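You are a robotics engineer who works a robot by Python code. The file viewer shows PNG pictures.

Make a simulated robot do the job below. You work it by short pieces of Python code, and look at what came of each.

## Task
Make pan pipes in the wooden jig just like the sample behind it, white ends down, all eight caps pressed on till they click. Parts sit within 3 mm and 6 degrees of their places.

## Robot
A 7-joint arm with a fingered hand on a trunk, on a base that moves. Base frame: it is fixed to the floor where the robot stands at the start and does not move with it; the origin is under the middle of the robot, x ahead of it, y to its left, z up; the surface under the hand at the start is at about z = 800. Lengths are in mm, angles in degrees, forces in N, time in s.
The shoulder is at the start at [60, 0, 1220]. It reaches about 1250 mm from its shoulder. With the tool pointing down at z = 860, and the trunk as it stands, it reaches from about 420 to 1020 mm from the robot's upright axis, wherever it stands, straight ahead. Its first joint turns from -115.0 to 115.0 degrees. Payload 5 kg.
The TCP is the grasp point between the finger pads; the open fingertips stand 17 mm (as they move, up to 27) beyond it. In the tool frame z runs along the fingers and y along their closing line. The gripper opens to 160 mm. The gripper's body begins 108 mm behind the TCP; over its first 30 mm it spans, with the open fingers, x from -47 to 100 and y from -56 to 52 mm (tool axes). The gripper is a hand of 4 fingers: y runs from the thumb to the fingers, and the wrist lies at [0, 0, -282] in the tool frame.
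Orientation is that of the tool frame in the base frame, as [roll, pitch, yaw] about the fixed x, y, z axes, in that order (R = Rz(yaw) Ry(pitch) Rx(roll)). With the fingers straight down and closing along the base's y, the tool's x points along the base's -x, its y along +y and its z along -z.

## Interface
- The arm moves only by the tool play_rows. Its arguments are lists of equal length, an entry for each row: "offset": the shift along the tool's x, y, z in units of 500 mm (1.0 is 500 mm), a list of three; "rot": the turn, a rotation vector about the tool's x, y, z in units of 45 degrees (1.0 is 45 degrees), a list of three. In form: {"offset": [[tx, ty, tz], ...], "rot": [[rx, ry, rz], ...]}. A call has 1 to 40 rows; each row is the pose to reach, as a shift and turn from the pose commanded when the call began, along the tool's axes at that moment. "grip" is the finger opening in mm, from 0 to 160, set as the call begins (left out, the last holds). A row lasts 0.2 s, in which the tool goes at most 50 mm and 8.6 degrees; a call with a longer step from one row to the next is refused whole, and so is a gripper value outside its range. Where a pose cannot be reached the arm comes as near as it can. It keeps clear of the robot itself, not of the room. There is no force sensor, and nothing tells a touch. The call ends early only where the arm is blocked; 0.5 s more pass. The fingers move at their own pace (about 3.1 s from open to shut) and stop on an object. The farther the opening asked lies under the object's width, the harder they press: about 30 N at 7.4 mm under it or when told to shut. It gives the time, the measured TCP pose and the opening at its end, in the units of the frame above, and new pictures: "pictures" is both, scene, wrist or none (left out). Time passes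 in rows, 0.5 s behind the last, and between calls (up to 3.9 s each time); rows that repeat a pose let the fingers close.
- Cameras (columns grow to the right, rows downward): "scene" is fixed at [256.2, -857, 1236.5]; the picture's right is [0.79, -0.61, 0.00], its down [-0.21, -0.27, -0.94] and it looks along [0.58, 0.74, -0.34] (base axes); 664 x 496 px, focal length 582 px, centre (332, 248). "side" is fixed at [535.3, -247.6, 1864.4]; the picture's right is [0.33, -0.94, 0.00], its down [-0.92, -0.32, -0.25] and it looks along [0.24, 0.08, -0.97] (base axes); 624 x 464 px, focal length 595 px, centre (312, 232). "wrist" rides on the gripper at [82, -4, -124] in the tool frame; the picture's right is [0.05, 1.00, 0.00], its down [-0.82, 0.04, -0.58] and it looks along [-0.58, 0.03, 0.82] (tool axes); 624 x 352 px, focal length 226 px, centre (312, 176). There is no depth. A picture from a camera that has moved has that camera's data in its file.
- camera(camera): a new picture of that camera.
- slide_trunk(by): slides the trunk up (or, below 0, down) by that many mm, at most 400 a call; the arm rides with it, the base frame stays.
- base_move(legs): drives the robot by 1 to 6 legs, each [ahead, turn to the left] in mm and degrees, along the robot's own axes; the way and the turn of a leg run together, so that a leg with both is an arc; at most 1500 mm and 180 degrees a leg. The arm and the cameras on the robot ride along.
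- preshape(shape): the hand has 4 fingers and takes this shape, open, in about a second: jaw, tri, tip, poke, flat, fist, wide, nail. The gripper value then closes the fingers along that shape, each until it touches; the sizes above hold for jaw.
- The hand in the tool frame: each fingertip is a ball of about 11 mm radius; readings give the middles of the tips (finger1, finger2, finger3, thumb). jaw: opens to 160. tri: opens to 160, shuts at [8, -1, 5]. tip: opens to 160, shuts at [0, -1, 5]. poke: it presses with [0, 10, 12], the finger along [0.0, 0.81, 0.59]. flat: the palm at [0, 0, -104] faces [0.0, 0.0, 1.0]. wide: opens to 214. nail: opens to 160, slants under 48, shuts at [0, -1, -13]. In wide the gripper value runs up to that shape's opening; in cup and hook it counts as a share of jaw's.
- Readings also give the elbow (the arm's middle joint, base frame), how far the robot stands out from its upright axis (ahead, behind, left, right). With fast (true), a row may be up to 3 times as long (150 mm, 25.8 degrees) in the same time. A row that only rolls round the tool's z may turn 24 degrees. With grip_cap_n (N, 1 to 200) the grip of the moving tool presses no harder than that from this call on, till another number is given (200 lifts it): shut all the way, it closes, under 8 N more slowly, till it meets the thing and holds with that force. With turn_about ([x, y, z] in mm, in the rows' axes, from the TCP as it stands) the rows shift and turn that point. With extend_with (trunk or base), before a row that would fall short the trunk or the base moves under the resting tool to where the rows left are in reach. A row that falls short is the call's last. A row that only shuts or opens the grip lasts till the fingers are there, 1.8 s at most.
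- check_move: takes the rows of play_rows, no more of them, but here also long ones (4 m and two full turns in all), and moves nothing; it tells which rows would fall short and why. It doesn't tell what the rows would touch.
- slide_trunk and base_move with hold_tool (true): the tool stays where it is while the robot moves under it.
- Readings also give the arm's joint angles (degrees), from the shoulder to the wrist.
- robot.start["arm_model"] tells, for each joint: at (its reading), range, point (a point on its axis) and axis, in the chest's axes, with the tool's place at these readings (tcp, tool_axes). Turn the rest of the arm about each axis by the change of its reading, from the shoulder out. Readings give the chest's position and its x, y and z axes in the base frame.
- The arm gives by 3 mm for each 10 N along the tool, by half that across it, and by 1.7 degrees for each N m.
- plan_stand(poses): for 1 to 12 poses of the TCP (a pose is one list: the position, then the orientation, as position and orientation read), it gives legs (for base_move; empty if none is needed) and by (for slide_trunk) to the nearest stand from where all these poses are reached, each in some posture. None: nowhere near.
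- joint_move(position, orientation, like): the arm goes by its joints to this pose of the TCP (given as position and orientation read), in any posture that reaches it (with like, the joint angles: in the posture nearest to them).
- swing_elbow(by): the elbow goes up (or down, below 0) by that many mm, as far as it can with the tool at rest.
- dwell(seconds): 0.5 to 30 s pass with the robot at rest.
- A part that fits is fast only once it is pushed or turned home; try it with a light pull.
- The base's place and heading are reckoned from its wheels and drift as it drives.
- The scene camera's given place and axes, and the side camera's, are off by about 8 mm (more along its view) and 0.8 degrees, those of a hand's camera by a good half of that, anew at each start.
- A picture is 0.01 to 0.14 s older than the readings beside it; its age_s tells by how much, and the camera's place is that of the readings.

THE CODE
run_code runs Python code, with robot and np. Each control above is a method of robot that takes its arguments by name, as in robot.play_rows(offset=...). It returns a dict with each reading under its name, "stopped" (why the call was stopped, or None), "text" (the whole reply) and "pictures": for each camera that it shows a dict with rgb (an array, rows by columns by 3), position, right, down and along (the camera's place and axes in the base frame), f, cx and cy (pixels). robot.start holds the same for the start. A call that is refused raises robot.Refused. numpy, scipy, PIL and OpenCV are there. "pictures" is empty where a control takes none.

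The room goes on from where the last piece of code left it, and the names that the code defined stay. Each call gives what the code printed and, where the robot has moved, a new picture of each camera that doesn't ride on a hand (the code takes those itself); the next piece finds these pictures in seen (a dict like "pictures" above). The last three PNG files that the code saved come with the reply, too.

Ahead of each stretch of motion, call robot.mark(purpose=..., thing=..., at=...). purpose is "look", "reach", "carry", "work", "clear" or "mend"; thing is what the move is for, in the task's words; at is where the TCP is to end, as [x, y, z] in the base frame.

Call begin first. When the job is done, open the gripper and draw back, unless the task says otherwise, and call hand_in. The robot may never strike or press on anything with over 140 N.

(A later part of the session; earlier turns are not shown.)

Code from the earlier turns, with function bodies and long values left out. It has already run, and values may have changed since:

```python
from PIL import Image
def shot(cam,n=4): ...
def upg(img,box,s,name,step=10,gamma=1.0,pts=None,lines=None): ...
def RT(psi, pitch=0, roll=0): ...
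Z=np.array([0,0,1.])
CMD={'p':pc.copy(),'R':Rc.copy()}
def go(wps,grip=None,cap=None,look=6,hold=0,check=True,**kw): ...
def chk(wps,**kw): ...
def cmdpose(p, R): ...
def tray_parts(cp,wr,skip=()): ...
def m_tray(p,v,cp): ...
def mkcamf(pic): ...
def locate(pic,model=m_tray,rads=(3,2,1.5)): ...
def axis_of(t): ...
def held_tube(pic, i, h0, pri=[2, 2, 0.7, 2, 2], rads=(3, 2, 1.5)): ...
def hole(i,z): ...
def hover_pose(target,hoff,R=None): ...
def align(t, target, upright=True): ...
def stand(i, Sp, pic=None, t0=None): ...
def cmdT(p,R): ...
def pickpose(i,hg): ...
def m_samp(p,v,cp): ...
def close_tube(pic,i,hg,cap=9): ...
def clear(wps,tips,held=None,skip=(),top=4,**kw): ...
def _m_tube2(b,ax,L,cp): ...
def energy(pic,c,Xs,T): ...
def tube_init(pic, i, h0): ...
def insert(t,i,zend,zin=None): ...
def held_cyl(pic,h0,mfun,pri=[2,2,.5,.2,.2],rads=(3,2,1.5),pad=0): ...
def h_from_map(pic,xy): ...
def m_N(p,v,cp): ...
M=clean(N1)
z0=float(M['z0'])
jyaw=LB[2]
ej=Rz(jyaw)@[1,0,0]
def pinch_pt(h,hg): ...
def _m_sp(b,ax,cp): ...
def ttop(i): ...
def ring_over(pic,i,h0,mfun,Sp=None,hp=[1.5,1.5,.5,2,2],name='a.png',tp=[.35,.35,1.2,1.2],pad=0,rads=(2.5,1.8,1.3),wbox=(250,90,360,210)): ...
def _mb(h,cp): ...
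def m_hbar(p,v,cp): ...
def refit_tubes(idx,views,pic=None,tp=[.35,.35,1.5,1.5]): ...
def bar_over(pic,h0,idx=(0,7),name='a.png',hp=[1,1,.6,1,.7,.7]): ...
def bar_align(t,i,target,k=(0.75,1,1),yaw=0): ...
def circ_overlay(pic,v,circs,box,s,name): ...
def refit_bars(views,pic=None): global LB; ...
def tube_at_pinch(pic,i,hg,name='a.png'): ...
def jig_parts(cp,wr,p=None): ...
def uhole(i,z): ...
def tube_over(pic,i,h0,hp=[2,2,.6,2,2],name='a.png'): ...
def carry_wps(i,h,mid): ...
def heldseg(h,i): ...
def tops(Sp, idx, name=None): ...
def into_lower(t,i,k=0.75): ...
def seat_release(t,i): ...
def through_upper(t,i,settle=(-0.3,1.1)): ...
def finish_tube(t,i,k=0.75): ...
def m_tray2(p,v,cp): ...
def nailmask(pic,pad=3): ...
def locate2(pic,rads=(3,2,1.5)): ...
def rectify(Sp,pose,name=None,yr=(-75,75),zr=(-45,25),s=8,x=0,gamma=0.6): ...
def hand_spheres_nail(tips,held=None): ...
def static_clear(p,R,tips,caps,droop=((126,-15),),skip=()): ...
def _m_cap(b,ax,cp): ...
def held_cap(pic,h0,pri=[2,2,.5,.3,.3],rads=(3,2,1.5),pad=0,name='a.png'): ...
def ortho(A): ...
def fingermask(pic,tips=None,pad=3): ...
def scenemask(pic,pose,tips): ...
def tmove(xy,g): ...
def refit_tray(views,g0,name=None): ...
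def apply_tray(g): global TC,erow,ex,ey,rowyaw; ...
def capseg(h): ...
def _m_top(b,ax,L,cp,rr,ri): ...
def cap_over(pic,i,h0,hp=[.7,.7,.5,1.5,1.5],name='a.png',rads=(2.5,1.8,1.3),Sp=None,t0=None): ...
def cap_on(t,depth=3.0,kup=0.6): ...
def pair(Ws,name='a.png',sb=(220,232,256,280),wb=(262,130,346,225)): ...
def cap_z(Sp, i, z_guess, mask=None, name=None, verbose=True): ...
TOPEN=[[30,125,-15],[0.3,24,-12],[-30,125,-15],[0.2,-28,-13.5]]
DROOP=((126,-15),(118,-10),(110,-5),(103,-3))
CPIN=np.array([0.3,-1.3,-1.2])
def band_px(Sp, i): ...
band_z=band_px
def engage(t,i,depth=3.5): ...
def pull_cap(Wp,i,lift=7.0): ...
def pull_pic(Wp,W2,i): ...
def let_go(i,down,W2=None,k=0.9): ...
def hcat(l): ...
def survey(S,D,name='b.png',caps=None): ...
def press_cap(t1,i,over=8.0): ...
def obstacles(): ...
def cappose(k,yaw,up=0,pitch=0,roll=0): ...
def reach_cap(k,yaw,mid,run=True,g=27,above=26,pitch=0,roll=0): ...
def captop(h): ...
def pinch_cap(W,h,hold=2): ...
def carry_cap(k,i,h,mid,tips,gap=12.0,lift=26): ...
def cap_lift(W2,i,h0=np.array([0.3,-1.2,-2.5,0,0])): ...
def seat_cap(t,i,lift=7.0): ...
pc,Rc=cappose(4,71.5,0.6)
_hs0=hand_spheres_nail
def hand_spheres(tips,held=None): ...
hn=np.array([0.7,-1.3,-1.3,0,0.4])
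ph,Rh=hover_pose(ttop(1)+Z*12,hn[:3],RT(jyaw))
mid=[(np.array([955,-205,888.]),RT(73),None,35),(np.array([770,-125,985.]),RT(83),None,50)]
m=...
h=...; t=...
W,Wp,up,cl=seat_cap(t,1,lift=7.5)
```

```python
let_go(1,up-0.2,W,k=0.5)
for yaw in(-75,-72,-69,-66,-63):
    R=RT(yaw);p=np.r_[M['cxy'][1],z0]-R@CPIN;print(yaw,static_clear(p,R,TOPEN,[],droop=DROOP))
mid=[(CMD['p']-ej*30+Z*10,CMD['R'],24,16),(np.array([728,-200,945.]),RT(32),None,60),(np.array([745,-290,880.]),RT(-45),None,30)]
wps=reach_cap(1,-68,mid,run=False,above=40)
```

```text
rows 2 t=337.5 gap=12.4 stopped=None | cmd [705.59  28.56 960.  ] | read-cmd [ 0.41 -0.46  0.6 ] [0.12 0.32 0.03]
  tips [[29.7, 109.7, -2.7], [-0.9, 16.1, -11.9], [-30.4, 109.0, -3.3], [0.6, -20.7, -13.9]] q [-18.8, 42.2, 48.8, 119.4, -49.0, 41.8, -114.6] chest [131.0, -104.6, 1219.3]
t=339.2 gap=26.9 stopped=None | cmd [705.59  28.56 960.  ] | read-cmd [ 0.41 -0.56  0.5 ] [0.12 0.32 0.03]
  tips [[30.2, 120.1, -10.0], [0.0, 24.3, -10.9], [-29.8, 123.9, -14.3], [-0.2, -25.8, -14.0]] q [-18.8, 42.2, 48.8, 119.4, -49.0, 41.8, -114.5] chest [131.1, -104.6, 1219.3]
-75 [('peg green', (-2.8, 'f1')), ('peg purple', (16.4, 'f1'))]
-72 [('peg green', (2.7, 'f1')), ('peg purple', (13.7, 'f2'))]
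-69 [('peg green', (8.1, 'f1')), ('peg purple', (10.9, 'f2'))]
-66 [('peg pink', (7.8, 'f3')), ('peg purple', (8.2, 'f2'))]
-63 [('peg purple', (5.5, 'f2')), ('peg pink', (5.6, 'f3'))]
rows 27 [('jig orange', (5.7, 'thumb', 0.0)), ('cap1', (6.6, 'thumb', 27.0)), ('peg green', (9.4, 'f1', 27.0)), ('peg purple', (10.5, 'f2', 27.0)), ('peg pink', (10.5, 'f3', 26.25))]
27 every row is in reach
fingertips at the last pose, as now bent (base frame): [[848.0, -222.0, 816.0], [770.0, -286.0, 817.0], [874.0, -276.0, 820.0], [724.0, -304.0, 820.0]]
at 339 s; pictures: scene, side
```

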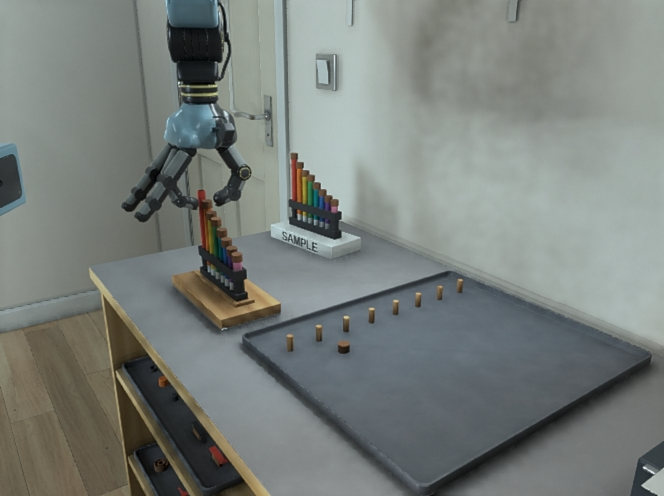

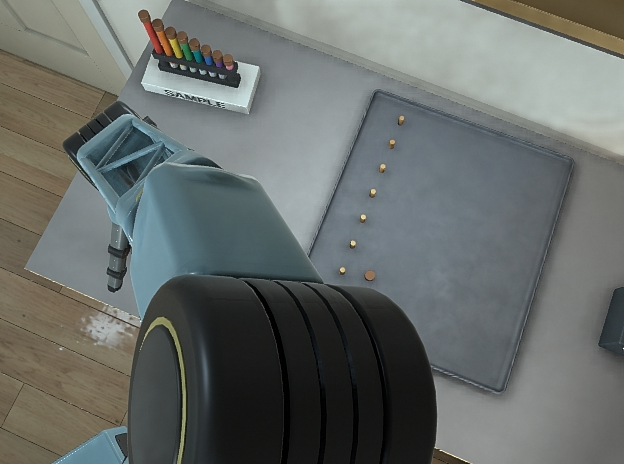

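```python
W,h=reach_cap(1,-68,mid,g=None,above=40)
S=shot('scene',12)[0];D=shot('side',12)[0];a=survey(S,D);print([band_z(S,j) for j in range(1,7)])
```

```text
rows 27 [('jig orange', (5.7, 'thumb', 0.0)), ('cap1', (6.6, 'thumb', 27.0)), ('peg green', (9.4, 'f1', 27.0)), ('peg purple', (10.5, 'f2', 27.0)), ('peg pink', (10.5, 'f3', 26.25))]
rows 27 t=345.1 gap=26.8 stopped=None | cmd [ 748.94 -296.19  805.23] | read-cmd [-1.34  1.79  2.47] [-0.19  0.03  0.2 ] | cam-cmd [-1.55  1.31 -0.25] [-0.25  0.08  0.24]
  tips [[30.3, 124.3, -13.9], [0.0, 24.3, -10.9], [-29.8, 123.1, -13.4], [-0.2, -25.8, -14.0]] q [-20.0, 49.3, 5.8, 112.8, -14.9, 18.4, -23.6] chest [130.9, -104.7, 1219.3]
{'w': (106, 0.5)}
true-cmd [-2.01  0.47  2.19  0.13  0.05  0.09] [0.06 0.06 0.12 0.1  0.08 0.05]
map [ 1.12 -0.14  0.82  0.    0.1 ]
{'w': (42, 0.29)}
cap in tool [ 1.49 -0.3   0.36 -0.01  0.09] [0.27 0.07 0.43 0.19 0.19]
top off the pinch [0.79 1.01 1.59]
{'s': (387, 0.31), 'd': (440, 0.2)}
red     tube top rel place (along,across,up) [ 0.8 -0.2 -0. ]
orange  cap  top rel place (along,across,up) [ 0.5 -1.3 -0.7]
yellow  cap  top rel place (along,across,up) [ 1.  -0.5 -1. ]
green   cap  top rel place (along,across,up) [ 1.   0.1 -0. ]
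teal    cap  top rel place (along,across,up) [ 0.6 -0.7 -0.3]
blue    cap  top rel place (along,across,up) [ 1.1  0.1 -0.6]
purple  cap  top rel place (along,across,up) [ 0.8 -0.1 -0.2]
pink    cap  top rel place (along,across,up) [ 0.8  0.4 -0.7]
upper bar rel lower [ 0.85 -0.15] -0.43
[-0.9, -0.6, -0.6, -0.8, -0.2, -0.6]
at 345 s; pictures: scene, side, a.png, b.png
```

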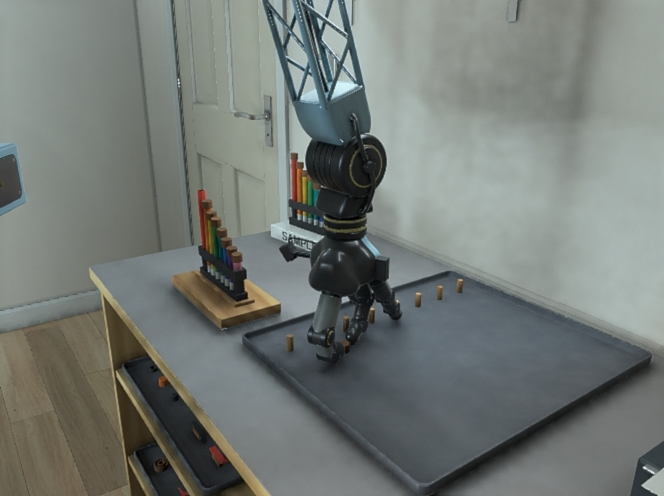

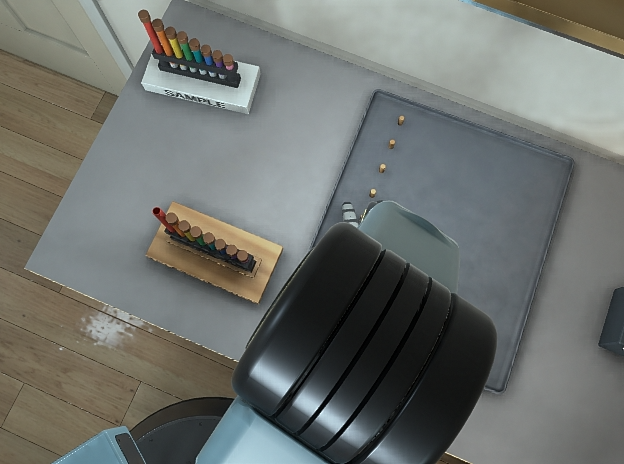

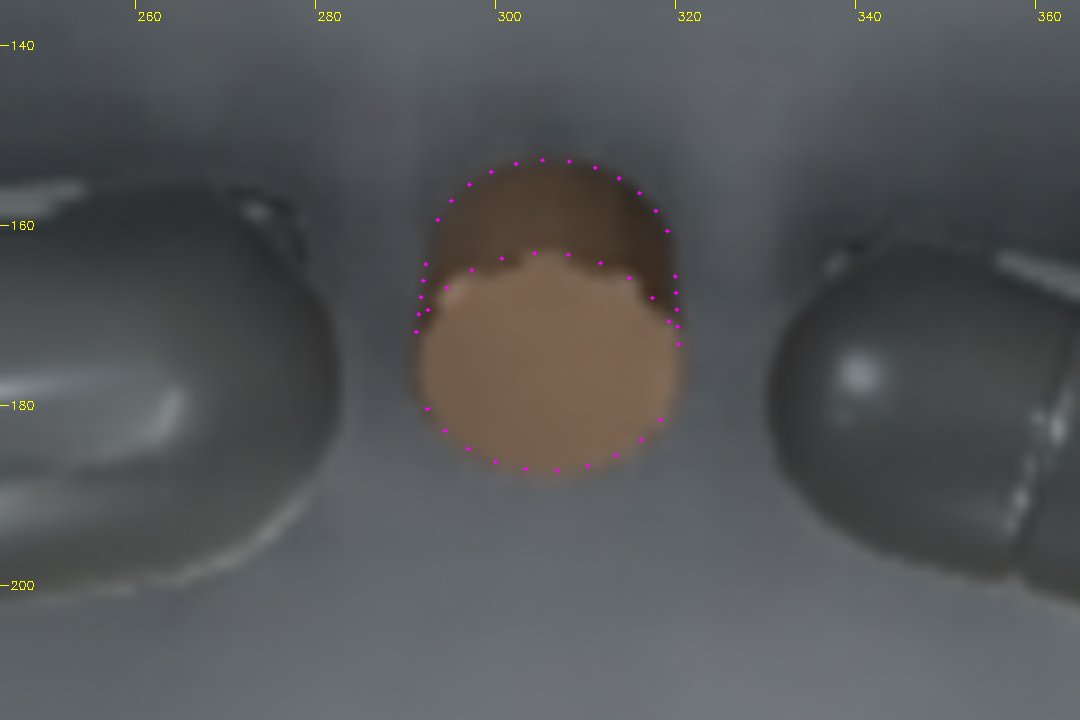

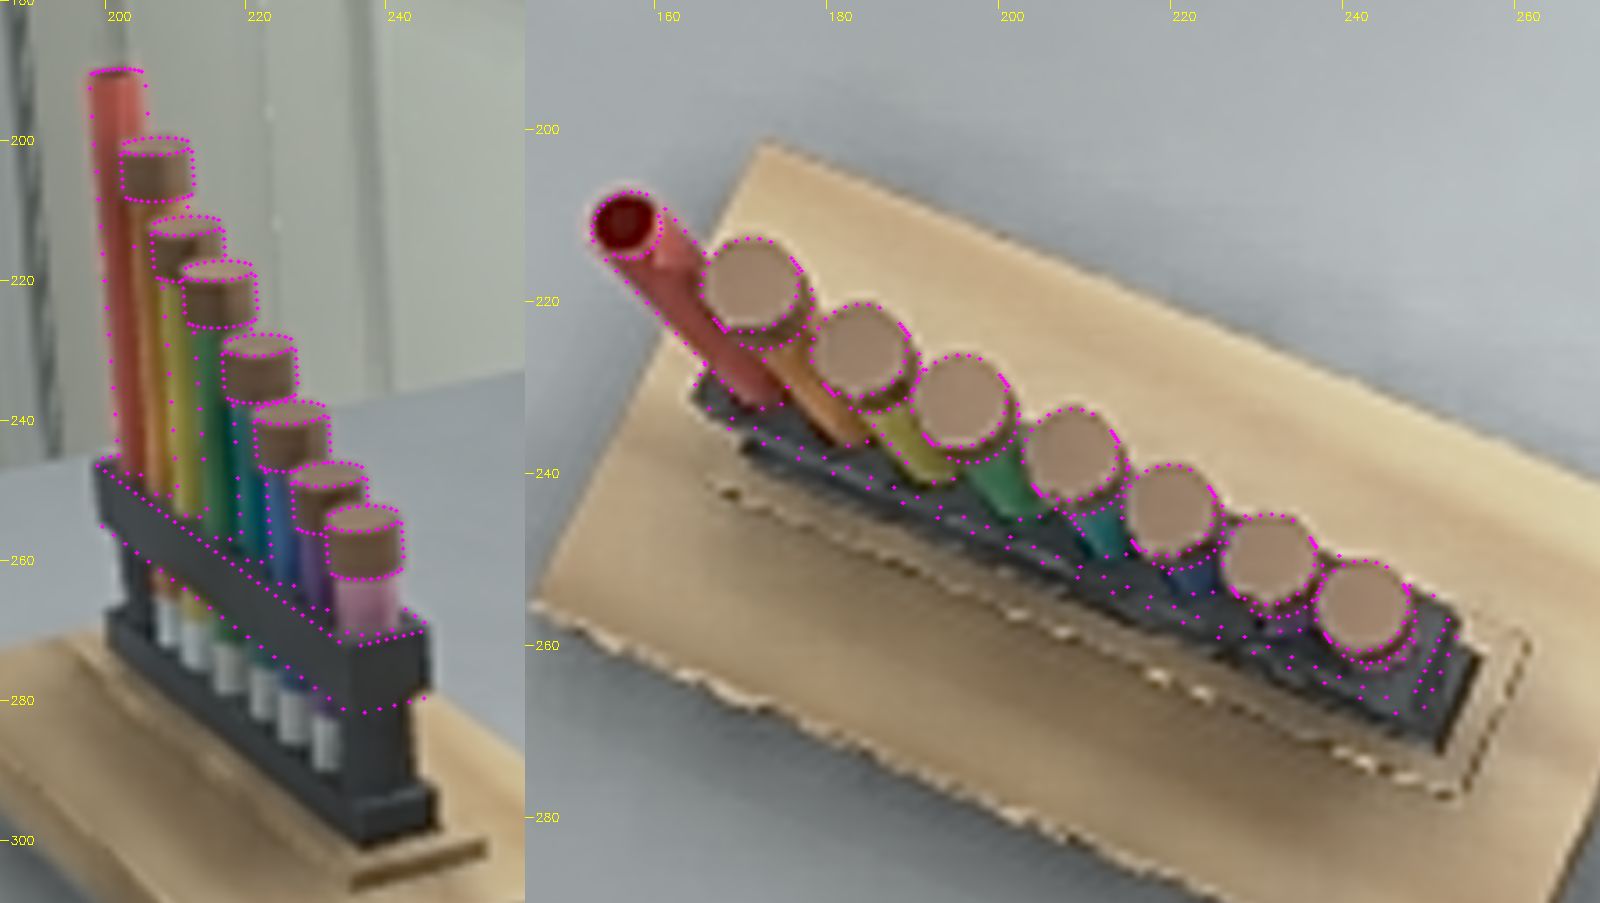

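```python
hn=np.array([0.7,-1.3,-1.3,0,0.4]);ph,Rh=hover_pose(ttop(0)+Z*12,hn[:3],RT(jyaw))
mid=[(np.array([744,-285,905.]),RT(-42),None,30),(np.array([720,-170,1000.]),RT(42),None,60)]
wps=[(CMD['p']+Z*44,CMD['R'],10,8)]+mid+[(ph-ej*38+Z*10,Rh,None,22),(ph,Rh,16)]
m=clear(wps,W['r']['fingertips'],held=capseg(hn),skip=('cap1',),top=7);chk(wps)
if m>-1:
    W,h=pinch_cap(W,h)
    if 11.5<W['r']['finger_gap']<17.5:
        W,t=carry_cap(1,0,h,mid,W['r']['fingertips'],lift=44)
```

```text
rows 28 [('jig red', (3.1, 'held', 28.0)), ('peg green', (9.4, 'f1', 0.0)), ('peg purple', (9.7, 'f1', 0.0)), ('peg pink', (10.5, 'f3', 0.0)), ('rim left', (20.5, 'f1', 0.0)), ('jig orange', (22.2, 'held', 27.0)), ('peg orange', (36.1, 'held', 0.0))]
28 every row is in reach
fingertips at the last pose, as now bent (base frame): [[581.0, 29.0, 1013.0], [683.0, 51.0, 1010.0], [587.0, 89.0, 1012.0], [733.0, 47.0, 1013.0]]
rows 3 t=346.2 gap=14.0 stopped=None | cmd [ 749.05 -295.3   803.65] | read-cmd [-1.15  0.7   0.95] [-0.21 -0.2   0.  ] | cam-cmd [0.22 1.2  1.55] [-0.24 -0.14  0.15]
  tips [[29.5, 118.2, -9.0], [0.5, 15.8, -12.1], [-30.0, 118.5, -9.1], [-0.6, -22.0, -14.1]] q [-20.1, 49.5, 5.8, 112.8, -14.9, 18.1, -23.5] chest [131.1, -104.7, 1219.3]
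{'w': (32, 0.38)}
cap in tool [ 0.31 -1.62 -2.07 -0.1   0.1 ] [0.4  0.16 0.59 0.55 0.6 ]
cap lean at jig [-0.14  0.09]
rows 29 [('jig red', (3.2, 'held', 29.0)), ('peg purple', (9.5, 'f1', 0.0)), ('peg pink', (9.8, 'f3', 1.0)), ('peg green', (10.2, 'f1', 0.0)), ('rim left', (19.3, 'f1', 0.0))]
rows 29 t=352.5 gap=13.2 stopped=None | cmd [706.24  47.64 996.9 ] | read-cmd [-0.94  2.26  0.1 ] [0.17 0.05 0.03] | cam-cmd [-0.03  2.36 -1.96] [ 0.08 -0.02  0.  ]
  tips [[30.1, 100.6, 2.0], [0.5, 15.8, -12.1], [-29.0, 99.6, 2.3], [0.1, -21.0, -13.8]] q [-18.6, 39.8, 51.9, 118.3, -45.5, 44.8, -115.6] chest [131.1, -104.7, 1219.3]
{'w': (30, 0.3)}
cap in tool [ 0.6  -1.68 -2.61  0.21  1.22] [0.33 0.12 0.5  0.62 0.68]
{'w': (134, 0.17), 's': (187, 0.23)}
true-cmd [-0.15  1.58 -0.46  0.12  0.15  0.2 ] held [ 0.53 -1.65 -2.37  0.02  1.06] radii [6.82 6.43]
tube top rel hole [1.36 0.25] tube lean [0.47 0.13] | cap bottom rel tube top (along,across,up) [-0.81  0.14 11.1 ] lean [-0.06  0.56]
at 352 s; pictures: scene, side, b.png, a.png
```

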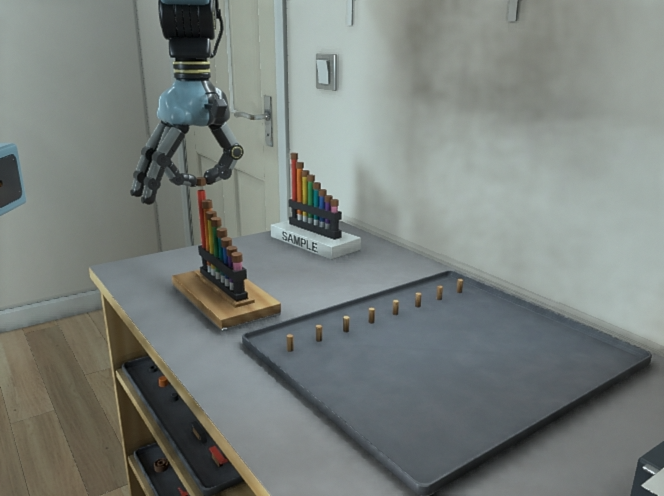

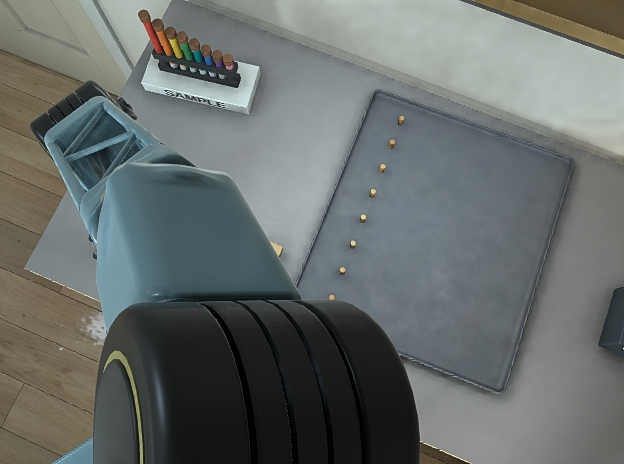

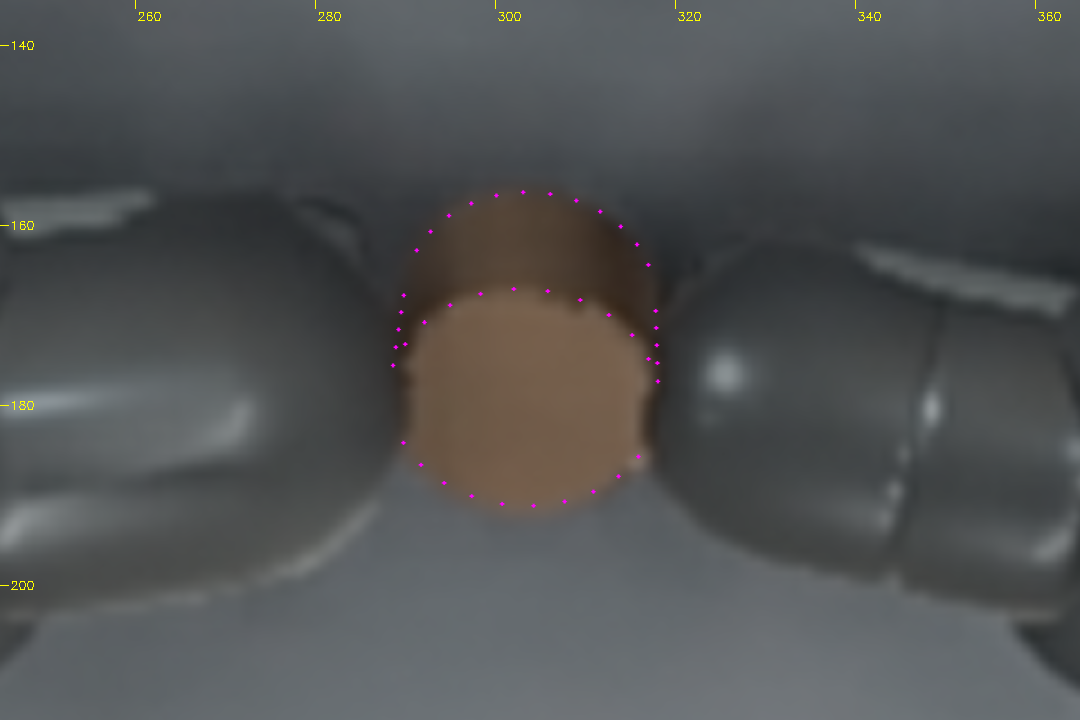

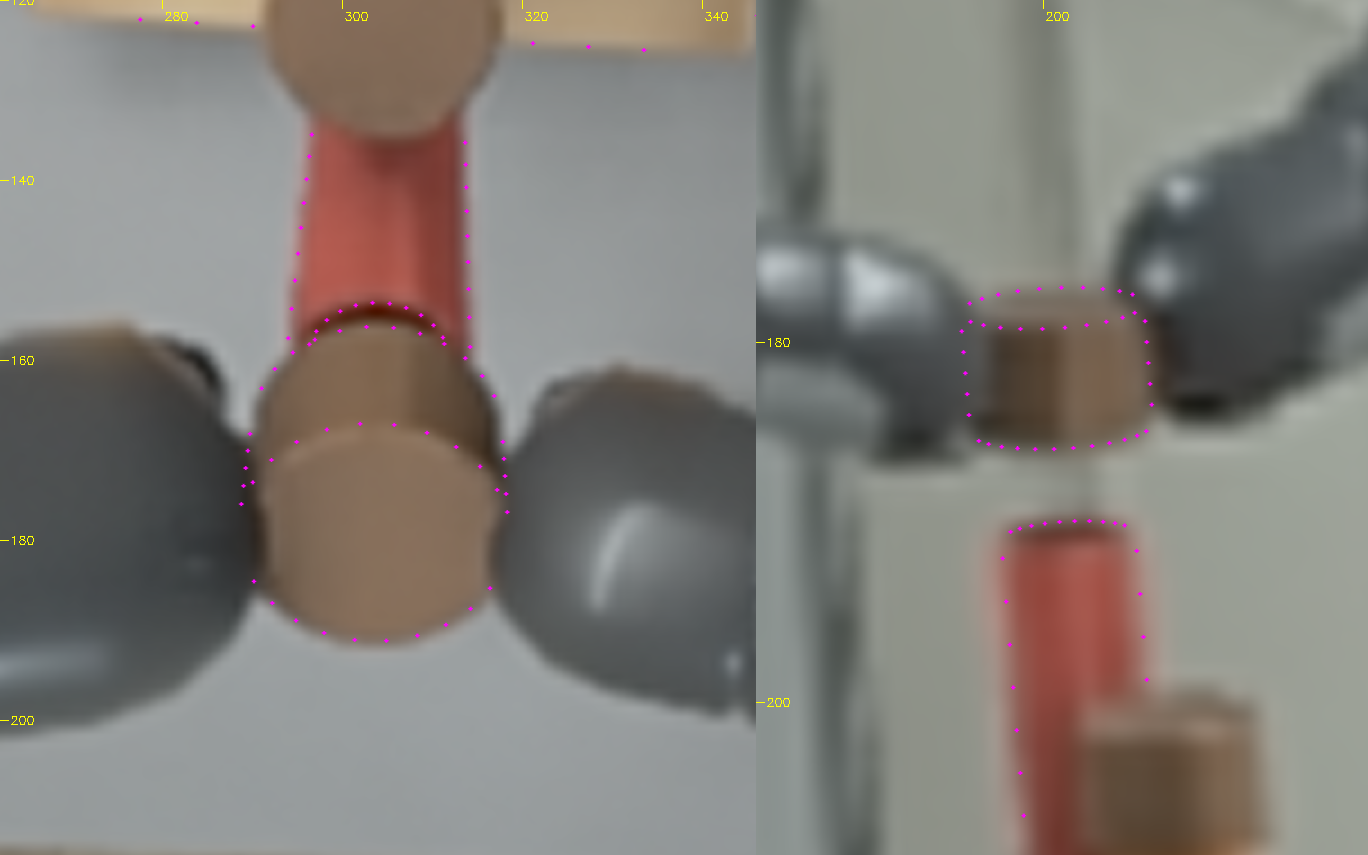

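```python
S_hover=W['S']
W,Wp,up,cl=seat_cap(t,0,lift=14.5)
bx=(186,172,218,212)
Image.fromarray(hcat([upg(s_['avg'],bx,14,None,gamma=0.7,step=4) for s_ in(S_hover,Wp['S'],W['S'])])).save('b.png')
upg(W['S']['avg'],(180,165,265,310),7,'a.png',gamma=.7);
```

```text
rows 4 t=353.5 gap=13.2 stopped=None | cmd [706.44  48.43 982.3 ] | read-cmd [-0.44  1.47 -0.4 ] [0.17 0.05 0.03] | cam-cmd [ 0.39  2.43 -0.62] [ 0.11 -0.04  0.09]
  tips [[30.1, 100.6, 2.0], [0.5, 15.8, -12.1], [-29.0, 99.6, 2.3], [0.1, -21.0, -13.8]] q [-19.6, 40.9, 50.6, 118.5, -46.9, 43.6, -114.6] chest [131.2, -104.6, 1219.3]
{'w': (115, 0.18), 's': (177, 0.25)}
true-cmd [ 0.06  1.5  -0.3   0.14  0.17  0.07] held [ 0.5  -1.67 -2.74  0.67  1.86] radii [6.9  6.33]
tube top rel hole [2.24 0.26] tube lean [0.79 0.12] | cap bottom rel tube top (along,across,up) [-0.91 -0.25 -2.97] lean [-0.73  1.34]
engaged True
rows 6 t=355.0 gap=13.1 stopped=None | cmd [706.36  47.51 969.28] | read-cmd [-0.66  2.89  5.62] [ 0.16 -0.05  0.03] | cam-cmd [-0.18  3.22  5.04] [ 0.13 -0.02  0.09]
  tips [[29.3, 95.2, 4.4], [0.6, 14.8, -13.1], [-30.0, 95.4, 4.1], [-0.2, -19.7, -16.3]] q [-20.3, 41.5, 49.7, 118.5, -47.7, 42.8, -114.0] chest [130.6, -104.8, 1219.4]
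arm gives 4.4 mm
rows 2 t=355.7 gap=11.8 stopped=None | cmd [706.36  47.51 974.6 ] | read-cmd [-1.06  1.29  0.3 ] [0.07 0.05 0.03]
  tips [[29.3, 95.2, 4.4], [0.6, 14.8, -13.1], [-30.0, 95.4, 4.1], [-0.1, -19.8, -14.7]] q [-20.0, 41.4, 49.9, 118.6, -47.5, 43.0, -114.2] chest [131.1, -104.6, 1219.1]
rows 6 t=357.2 gap=12.5 stopped=None | cmd [706.36  47.51 989.1 ] | read-cmd [-0.66  0.89  0.9 ] [ 0.06 -0.05 -0.07] | cam-cmd [ 0.31  3.09 -0.1 ] [ 0.12 -0.01  0.15]
  tips [[30.2, 107.7, -2.0], [-0.2, 15.0, -12.3], [-30.6, 108.4, -1.2], [0.5, -21.4, -13.1]] q [-19.0, 40.3, 51.2, 118.4, -46.1, 44.2, -115.3] chest [131.2, -104.6, 1219.3]
bands rose [0.1, 0.1, 0.2, 0.0, -0.2, 0.0]
{'w': (120, 0.19), 's': (190, 0.26)}
true-cmd [0.67 1.27 0.24 0.07 0.11 0.1 ] held [ 0.52 -2.09 -2.36  0.54  1.53] radii [6.89 6.32]
tube top rel hole [ 1.02 -1.1 ] tube lean [ 0.37 -0.34] | cap bottom rel tube top (along,across,up) [-0.81  0.06  3.98] lean [-0.54  1.07]
cap rel hole [ 0.21 -1.04]
cap up 12.0 band up None
at 357 s; pictures: scene, side, c.png, b.png, a.png
```

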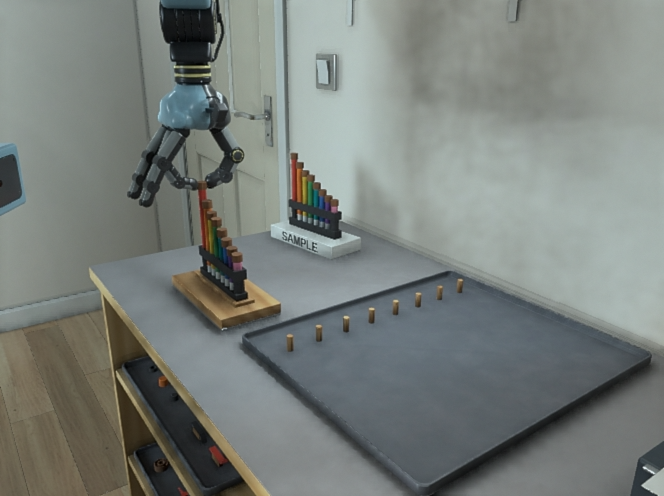

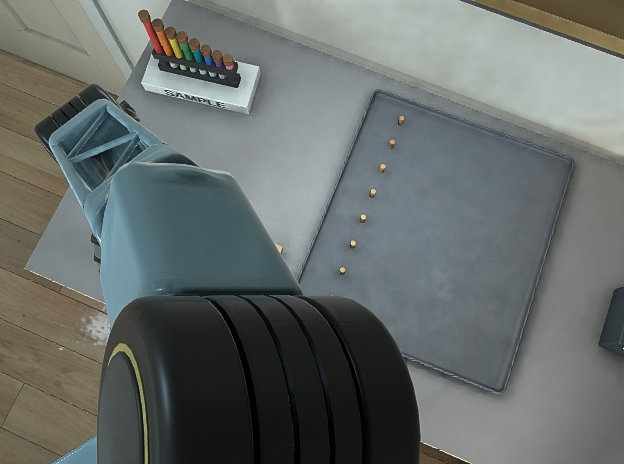

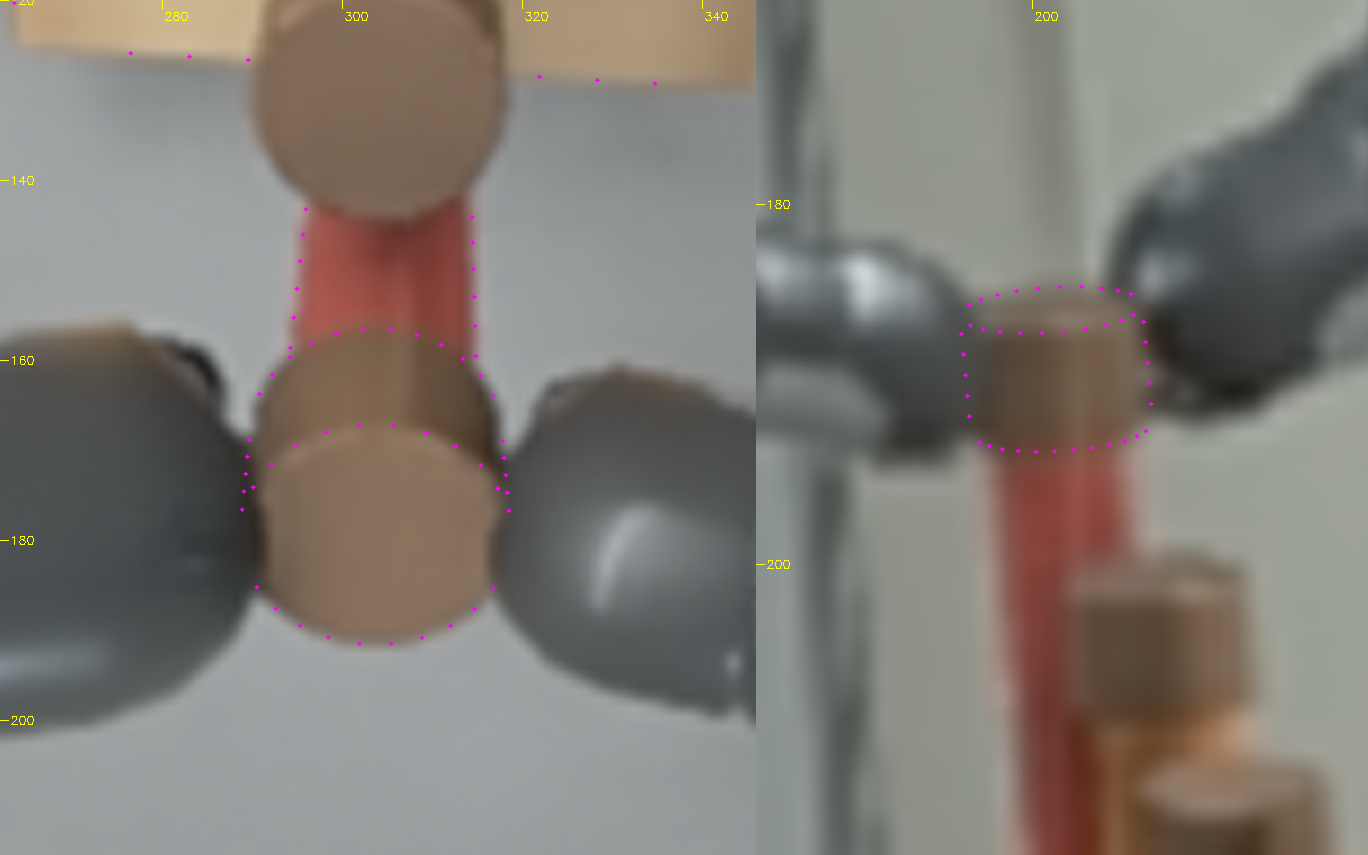

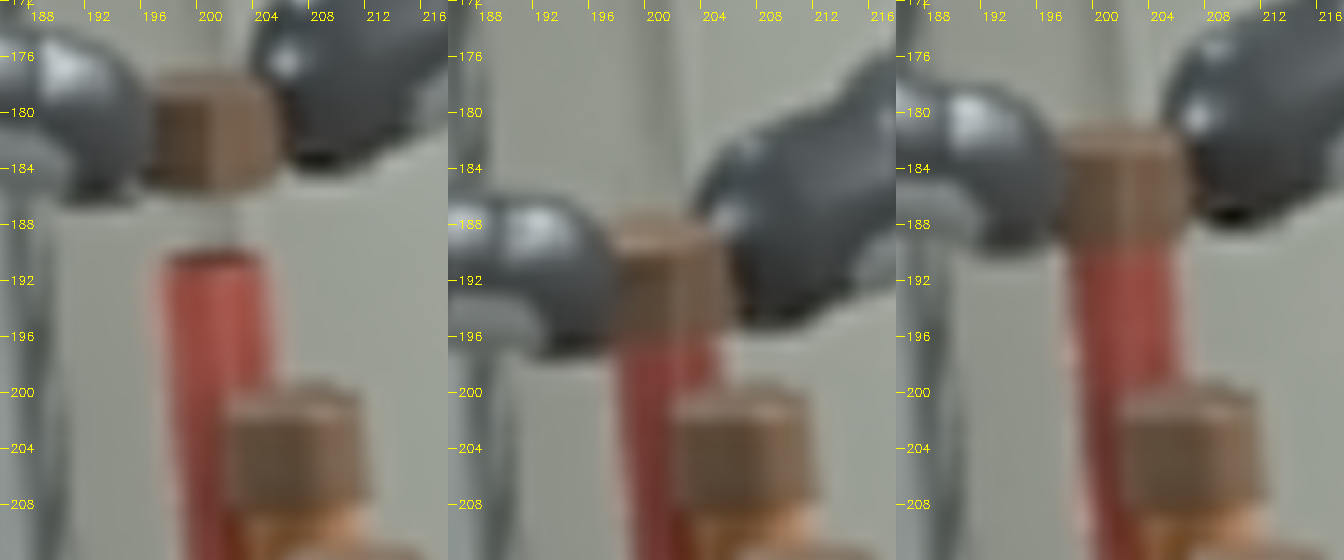

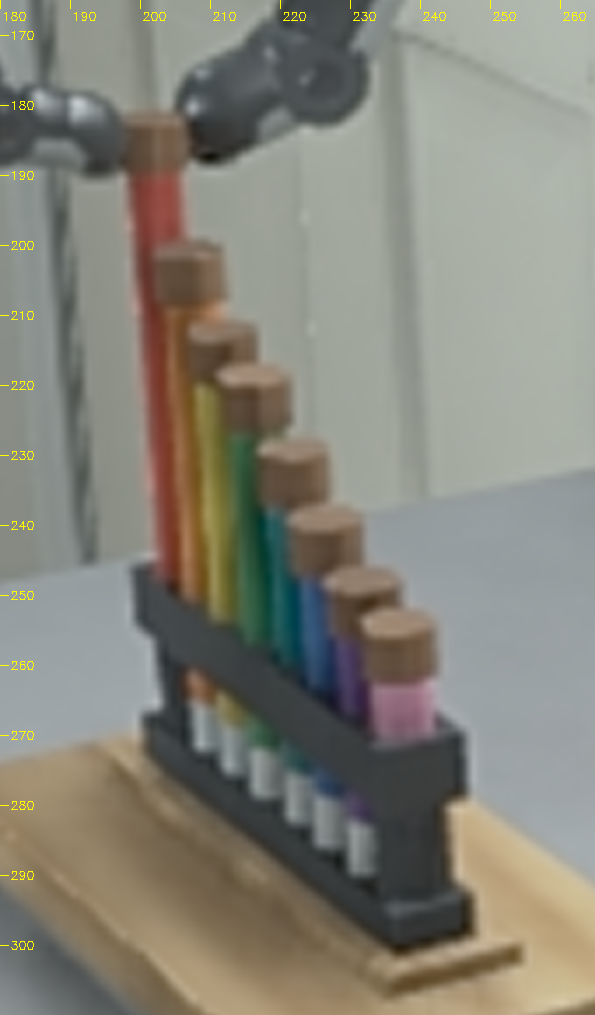

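```python
for nm,s_,c in(('bare',S_hover,(200,203)),('pulled',W['S'],(200,204))):
    print(nm);print(np.c_[np.arange(187,195),s_['avg'][187:195,c[0]:c[1]].mean(1).round(0)])
upg(W['avg'],(275,135,335,200),12,'a.png',gamma=.7);
```

```text
bare
[[187. 107. 109.  99.]
 [188. 108. 109. 100.]
 [189.  98.  88.  79.]
 [190.  71.  37.  29.]
 [191. 115.  53.  45.]
 [192. 130.  54.  45.]
 [193. 131.  50.  42.]
 [194. 131.  50.  42.]]
pulled
[[187.  73.  53.  38.]
 [188.  74.  51.  36.]
 [189.  83.  48.  36.]
 [190.  99.  47.  37.]
 [191. 105.  42.  34.]
 [192. 107.  40.  33.]
 [193. 109.  41.  34.]
 [194. 109.  41.  34.]]
at 357 s; pictures: a.png
```

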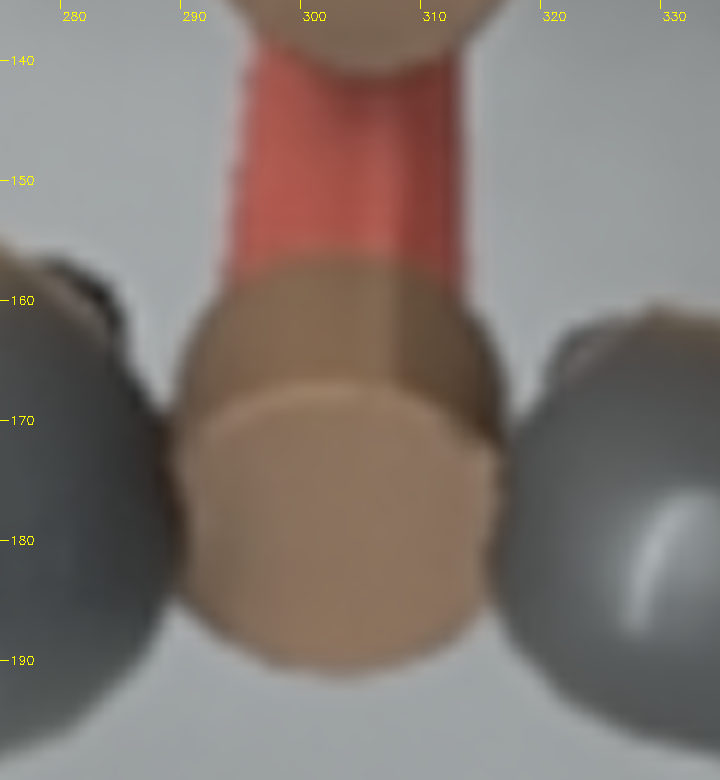

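```python
let_go(0,cl-0.3,W,k=0.7)
pend=np.array([655,-250,1020.])
wps=[(CMD['p']+Z*38-ej*6,CMD['R'],20,14),(pend,RT(65))]
m=clear(wps,TOPEN,top=4)
robot.mark(purpose='clear',thing='pan pipes',at=pend.tolist())
W=go(wps,grip=45)
S=shot('scene',14)[0];D=shot('side',14)[0];a=survey(S,D);print([band_z(S,j) for j in range(1,7)])
Image.fromarray(hcat([upg(S['avg'],(165,178,290,335),6,None,gamma=.7,step=0),upg(S['avg'],(265,143,370,262),7.95,None,gamma=.7,step=0)])).save('a.png')
upg(D['avg'],(125,0,300,310),3.2,'c.png',gamma=.8,step=0);
```

```text
rows 3 t=358.3 gap=12.5 stopped=None | cmd [705.63  47.42 977.42] | read-cmd [-1.43  1.88  1.18] [ 0.06 -0.05 -0.07]
  tips [[30.7, 109.7, -4.3], [-0.2, 15.0, -12.3], [-30.0, 109.7, -3.4], [0.5, -21.4, -13.1]] q [-19.7, 41.0, 50.2, 118.8, -47.2, 43.1, -114.4] chest [131.0, -104.7, 1219.3]
t=359.9 gap=26.7 stopped=None | cmd [705.63  47.42 977.42] | read-cmd [-0.13  0.88  1.68] [ 0.06 -0.05 -0.07]
  tips [[30.2, 120.9, -11.7], [1.6, 23.6, -10.9], [-29.2, 120.8, -11.9], [0.1, -25.8, -14.4]] q [-19.8, 41.1, 50.1, 118.7, -47.3, 43.1, -114.4] chest [131.1, -104.6, 1219.3]
rows 12 [('jig red', (4.2, 'thumb', 0.0)), ('jig orange', (18.5, 'thumb', 0.0)), ('jig yellow', (39.5, 'thumb', 0.0)), ('jig green', (57.4, 'thumb', 0.0))]
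rows 12 t=362.7 gap=46.3 stopped=None | cmd [ 655. -250. 1020.] | read-cmd [-2.  -0.9  0.5] [0.13 0.05 0.2 ] | cam-cmd [-0.19  0.98 -1.21] [ 0.19 -0.05  0.22]
  tips [[30.0, 122.4, -11.6], [0.1, 32.7, -11.1], [-30.0, 125.1, -15.0], [-0.5, -35.3, -13.8]] q [17.6, 30.0, 52.6, 128.6, -38.8, 39.0, -131.7] chest [130.8, -104.8, 1219.3]
{'s': (374, 0.27), 'd': (436, 0.2)}
red     cap  top rel place (along,across,up) [-0.3 -1.5  1.2]
orange  cap  top rel place (along,across,up) [ 0.5 -1.5 -0.7]
yellow  cap  top rel place (along,across,up) [ 0.9 -0.7 -0.9]
green   cap  top rel place (along,across,up) [ 0.8 -0.5  0. ]
teal    cap  top rel place (along,across,up) [ 0.4 -0.8 -0.1]
blue    cap  top rel place (along,across,up) [ 1.2  0.1 -0.5]
purple  cap  top rel place (along,across,up) [ 1.  -0.4 -0.4]
pink    cap  top rel place (along,across,up) [ 0.9  0.1 -0.8]
upper bar rel lower [ 0.63 -0.79] -0.81
[-0.9, -0.6, -0.4, -0.8, -0.3, -0.6]
at 363 s; pictures: scene, side, b.png, a.png, c.png
```

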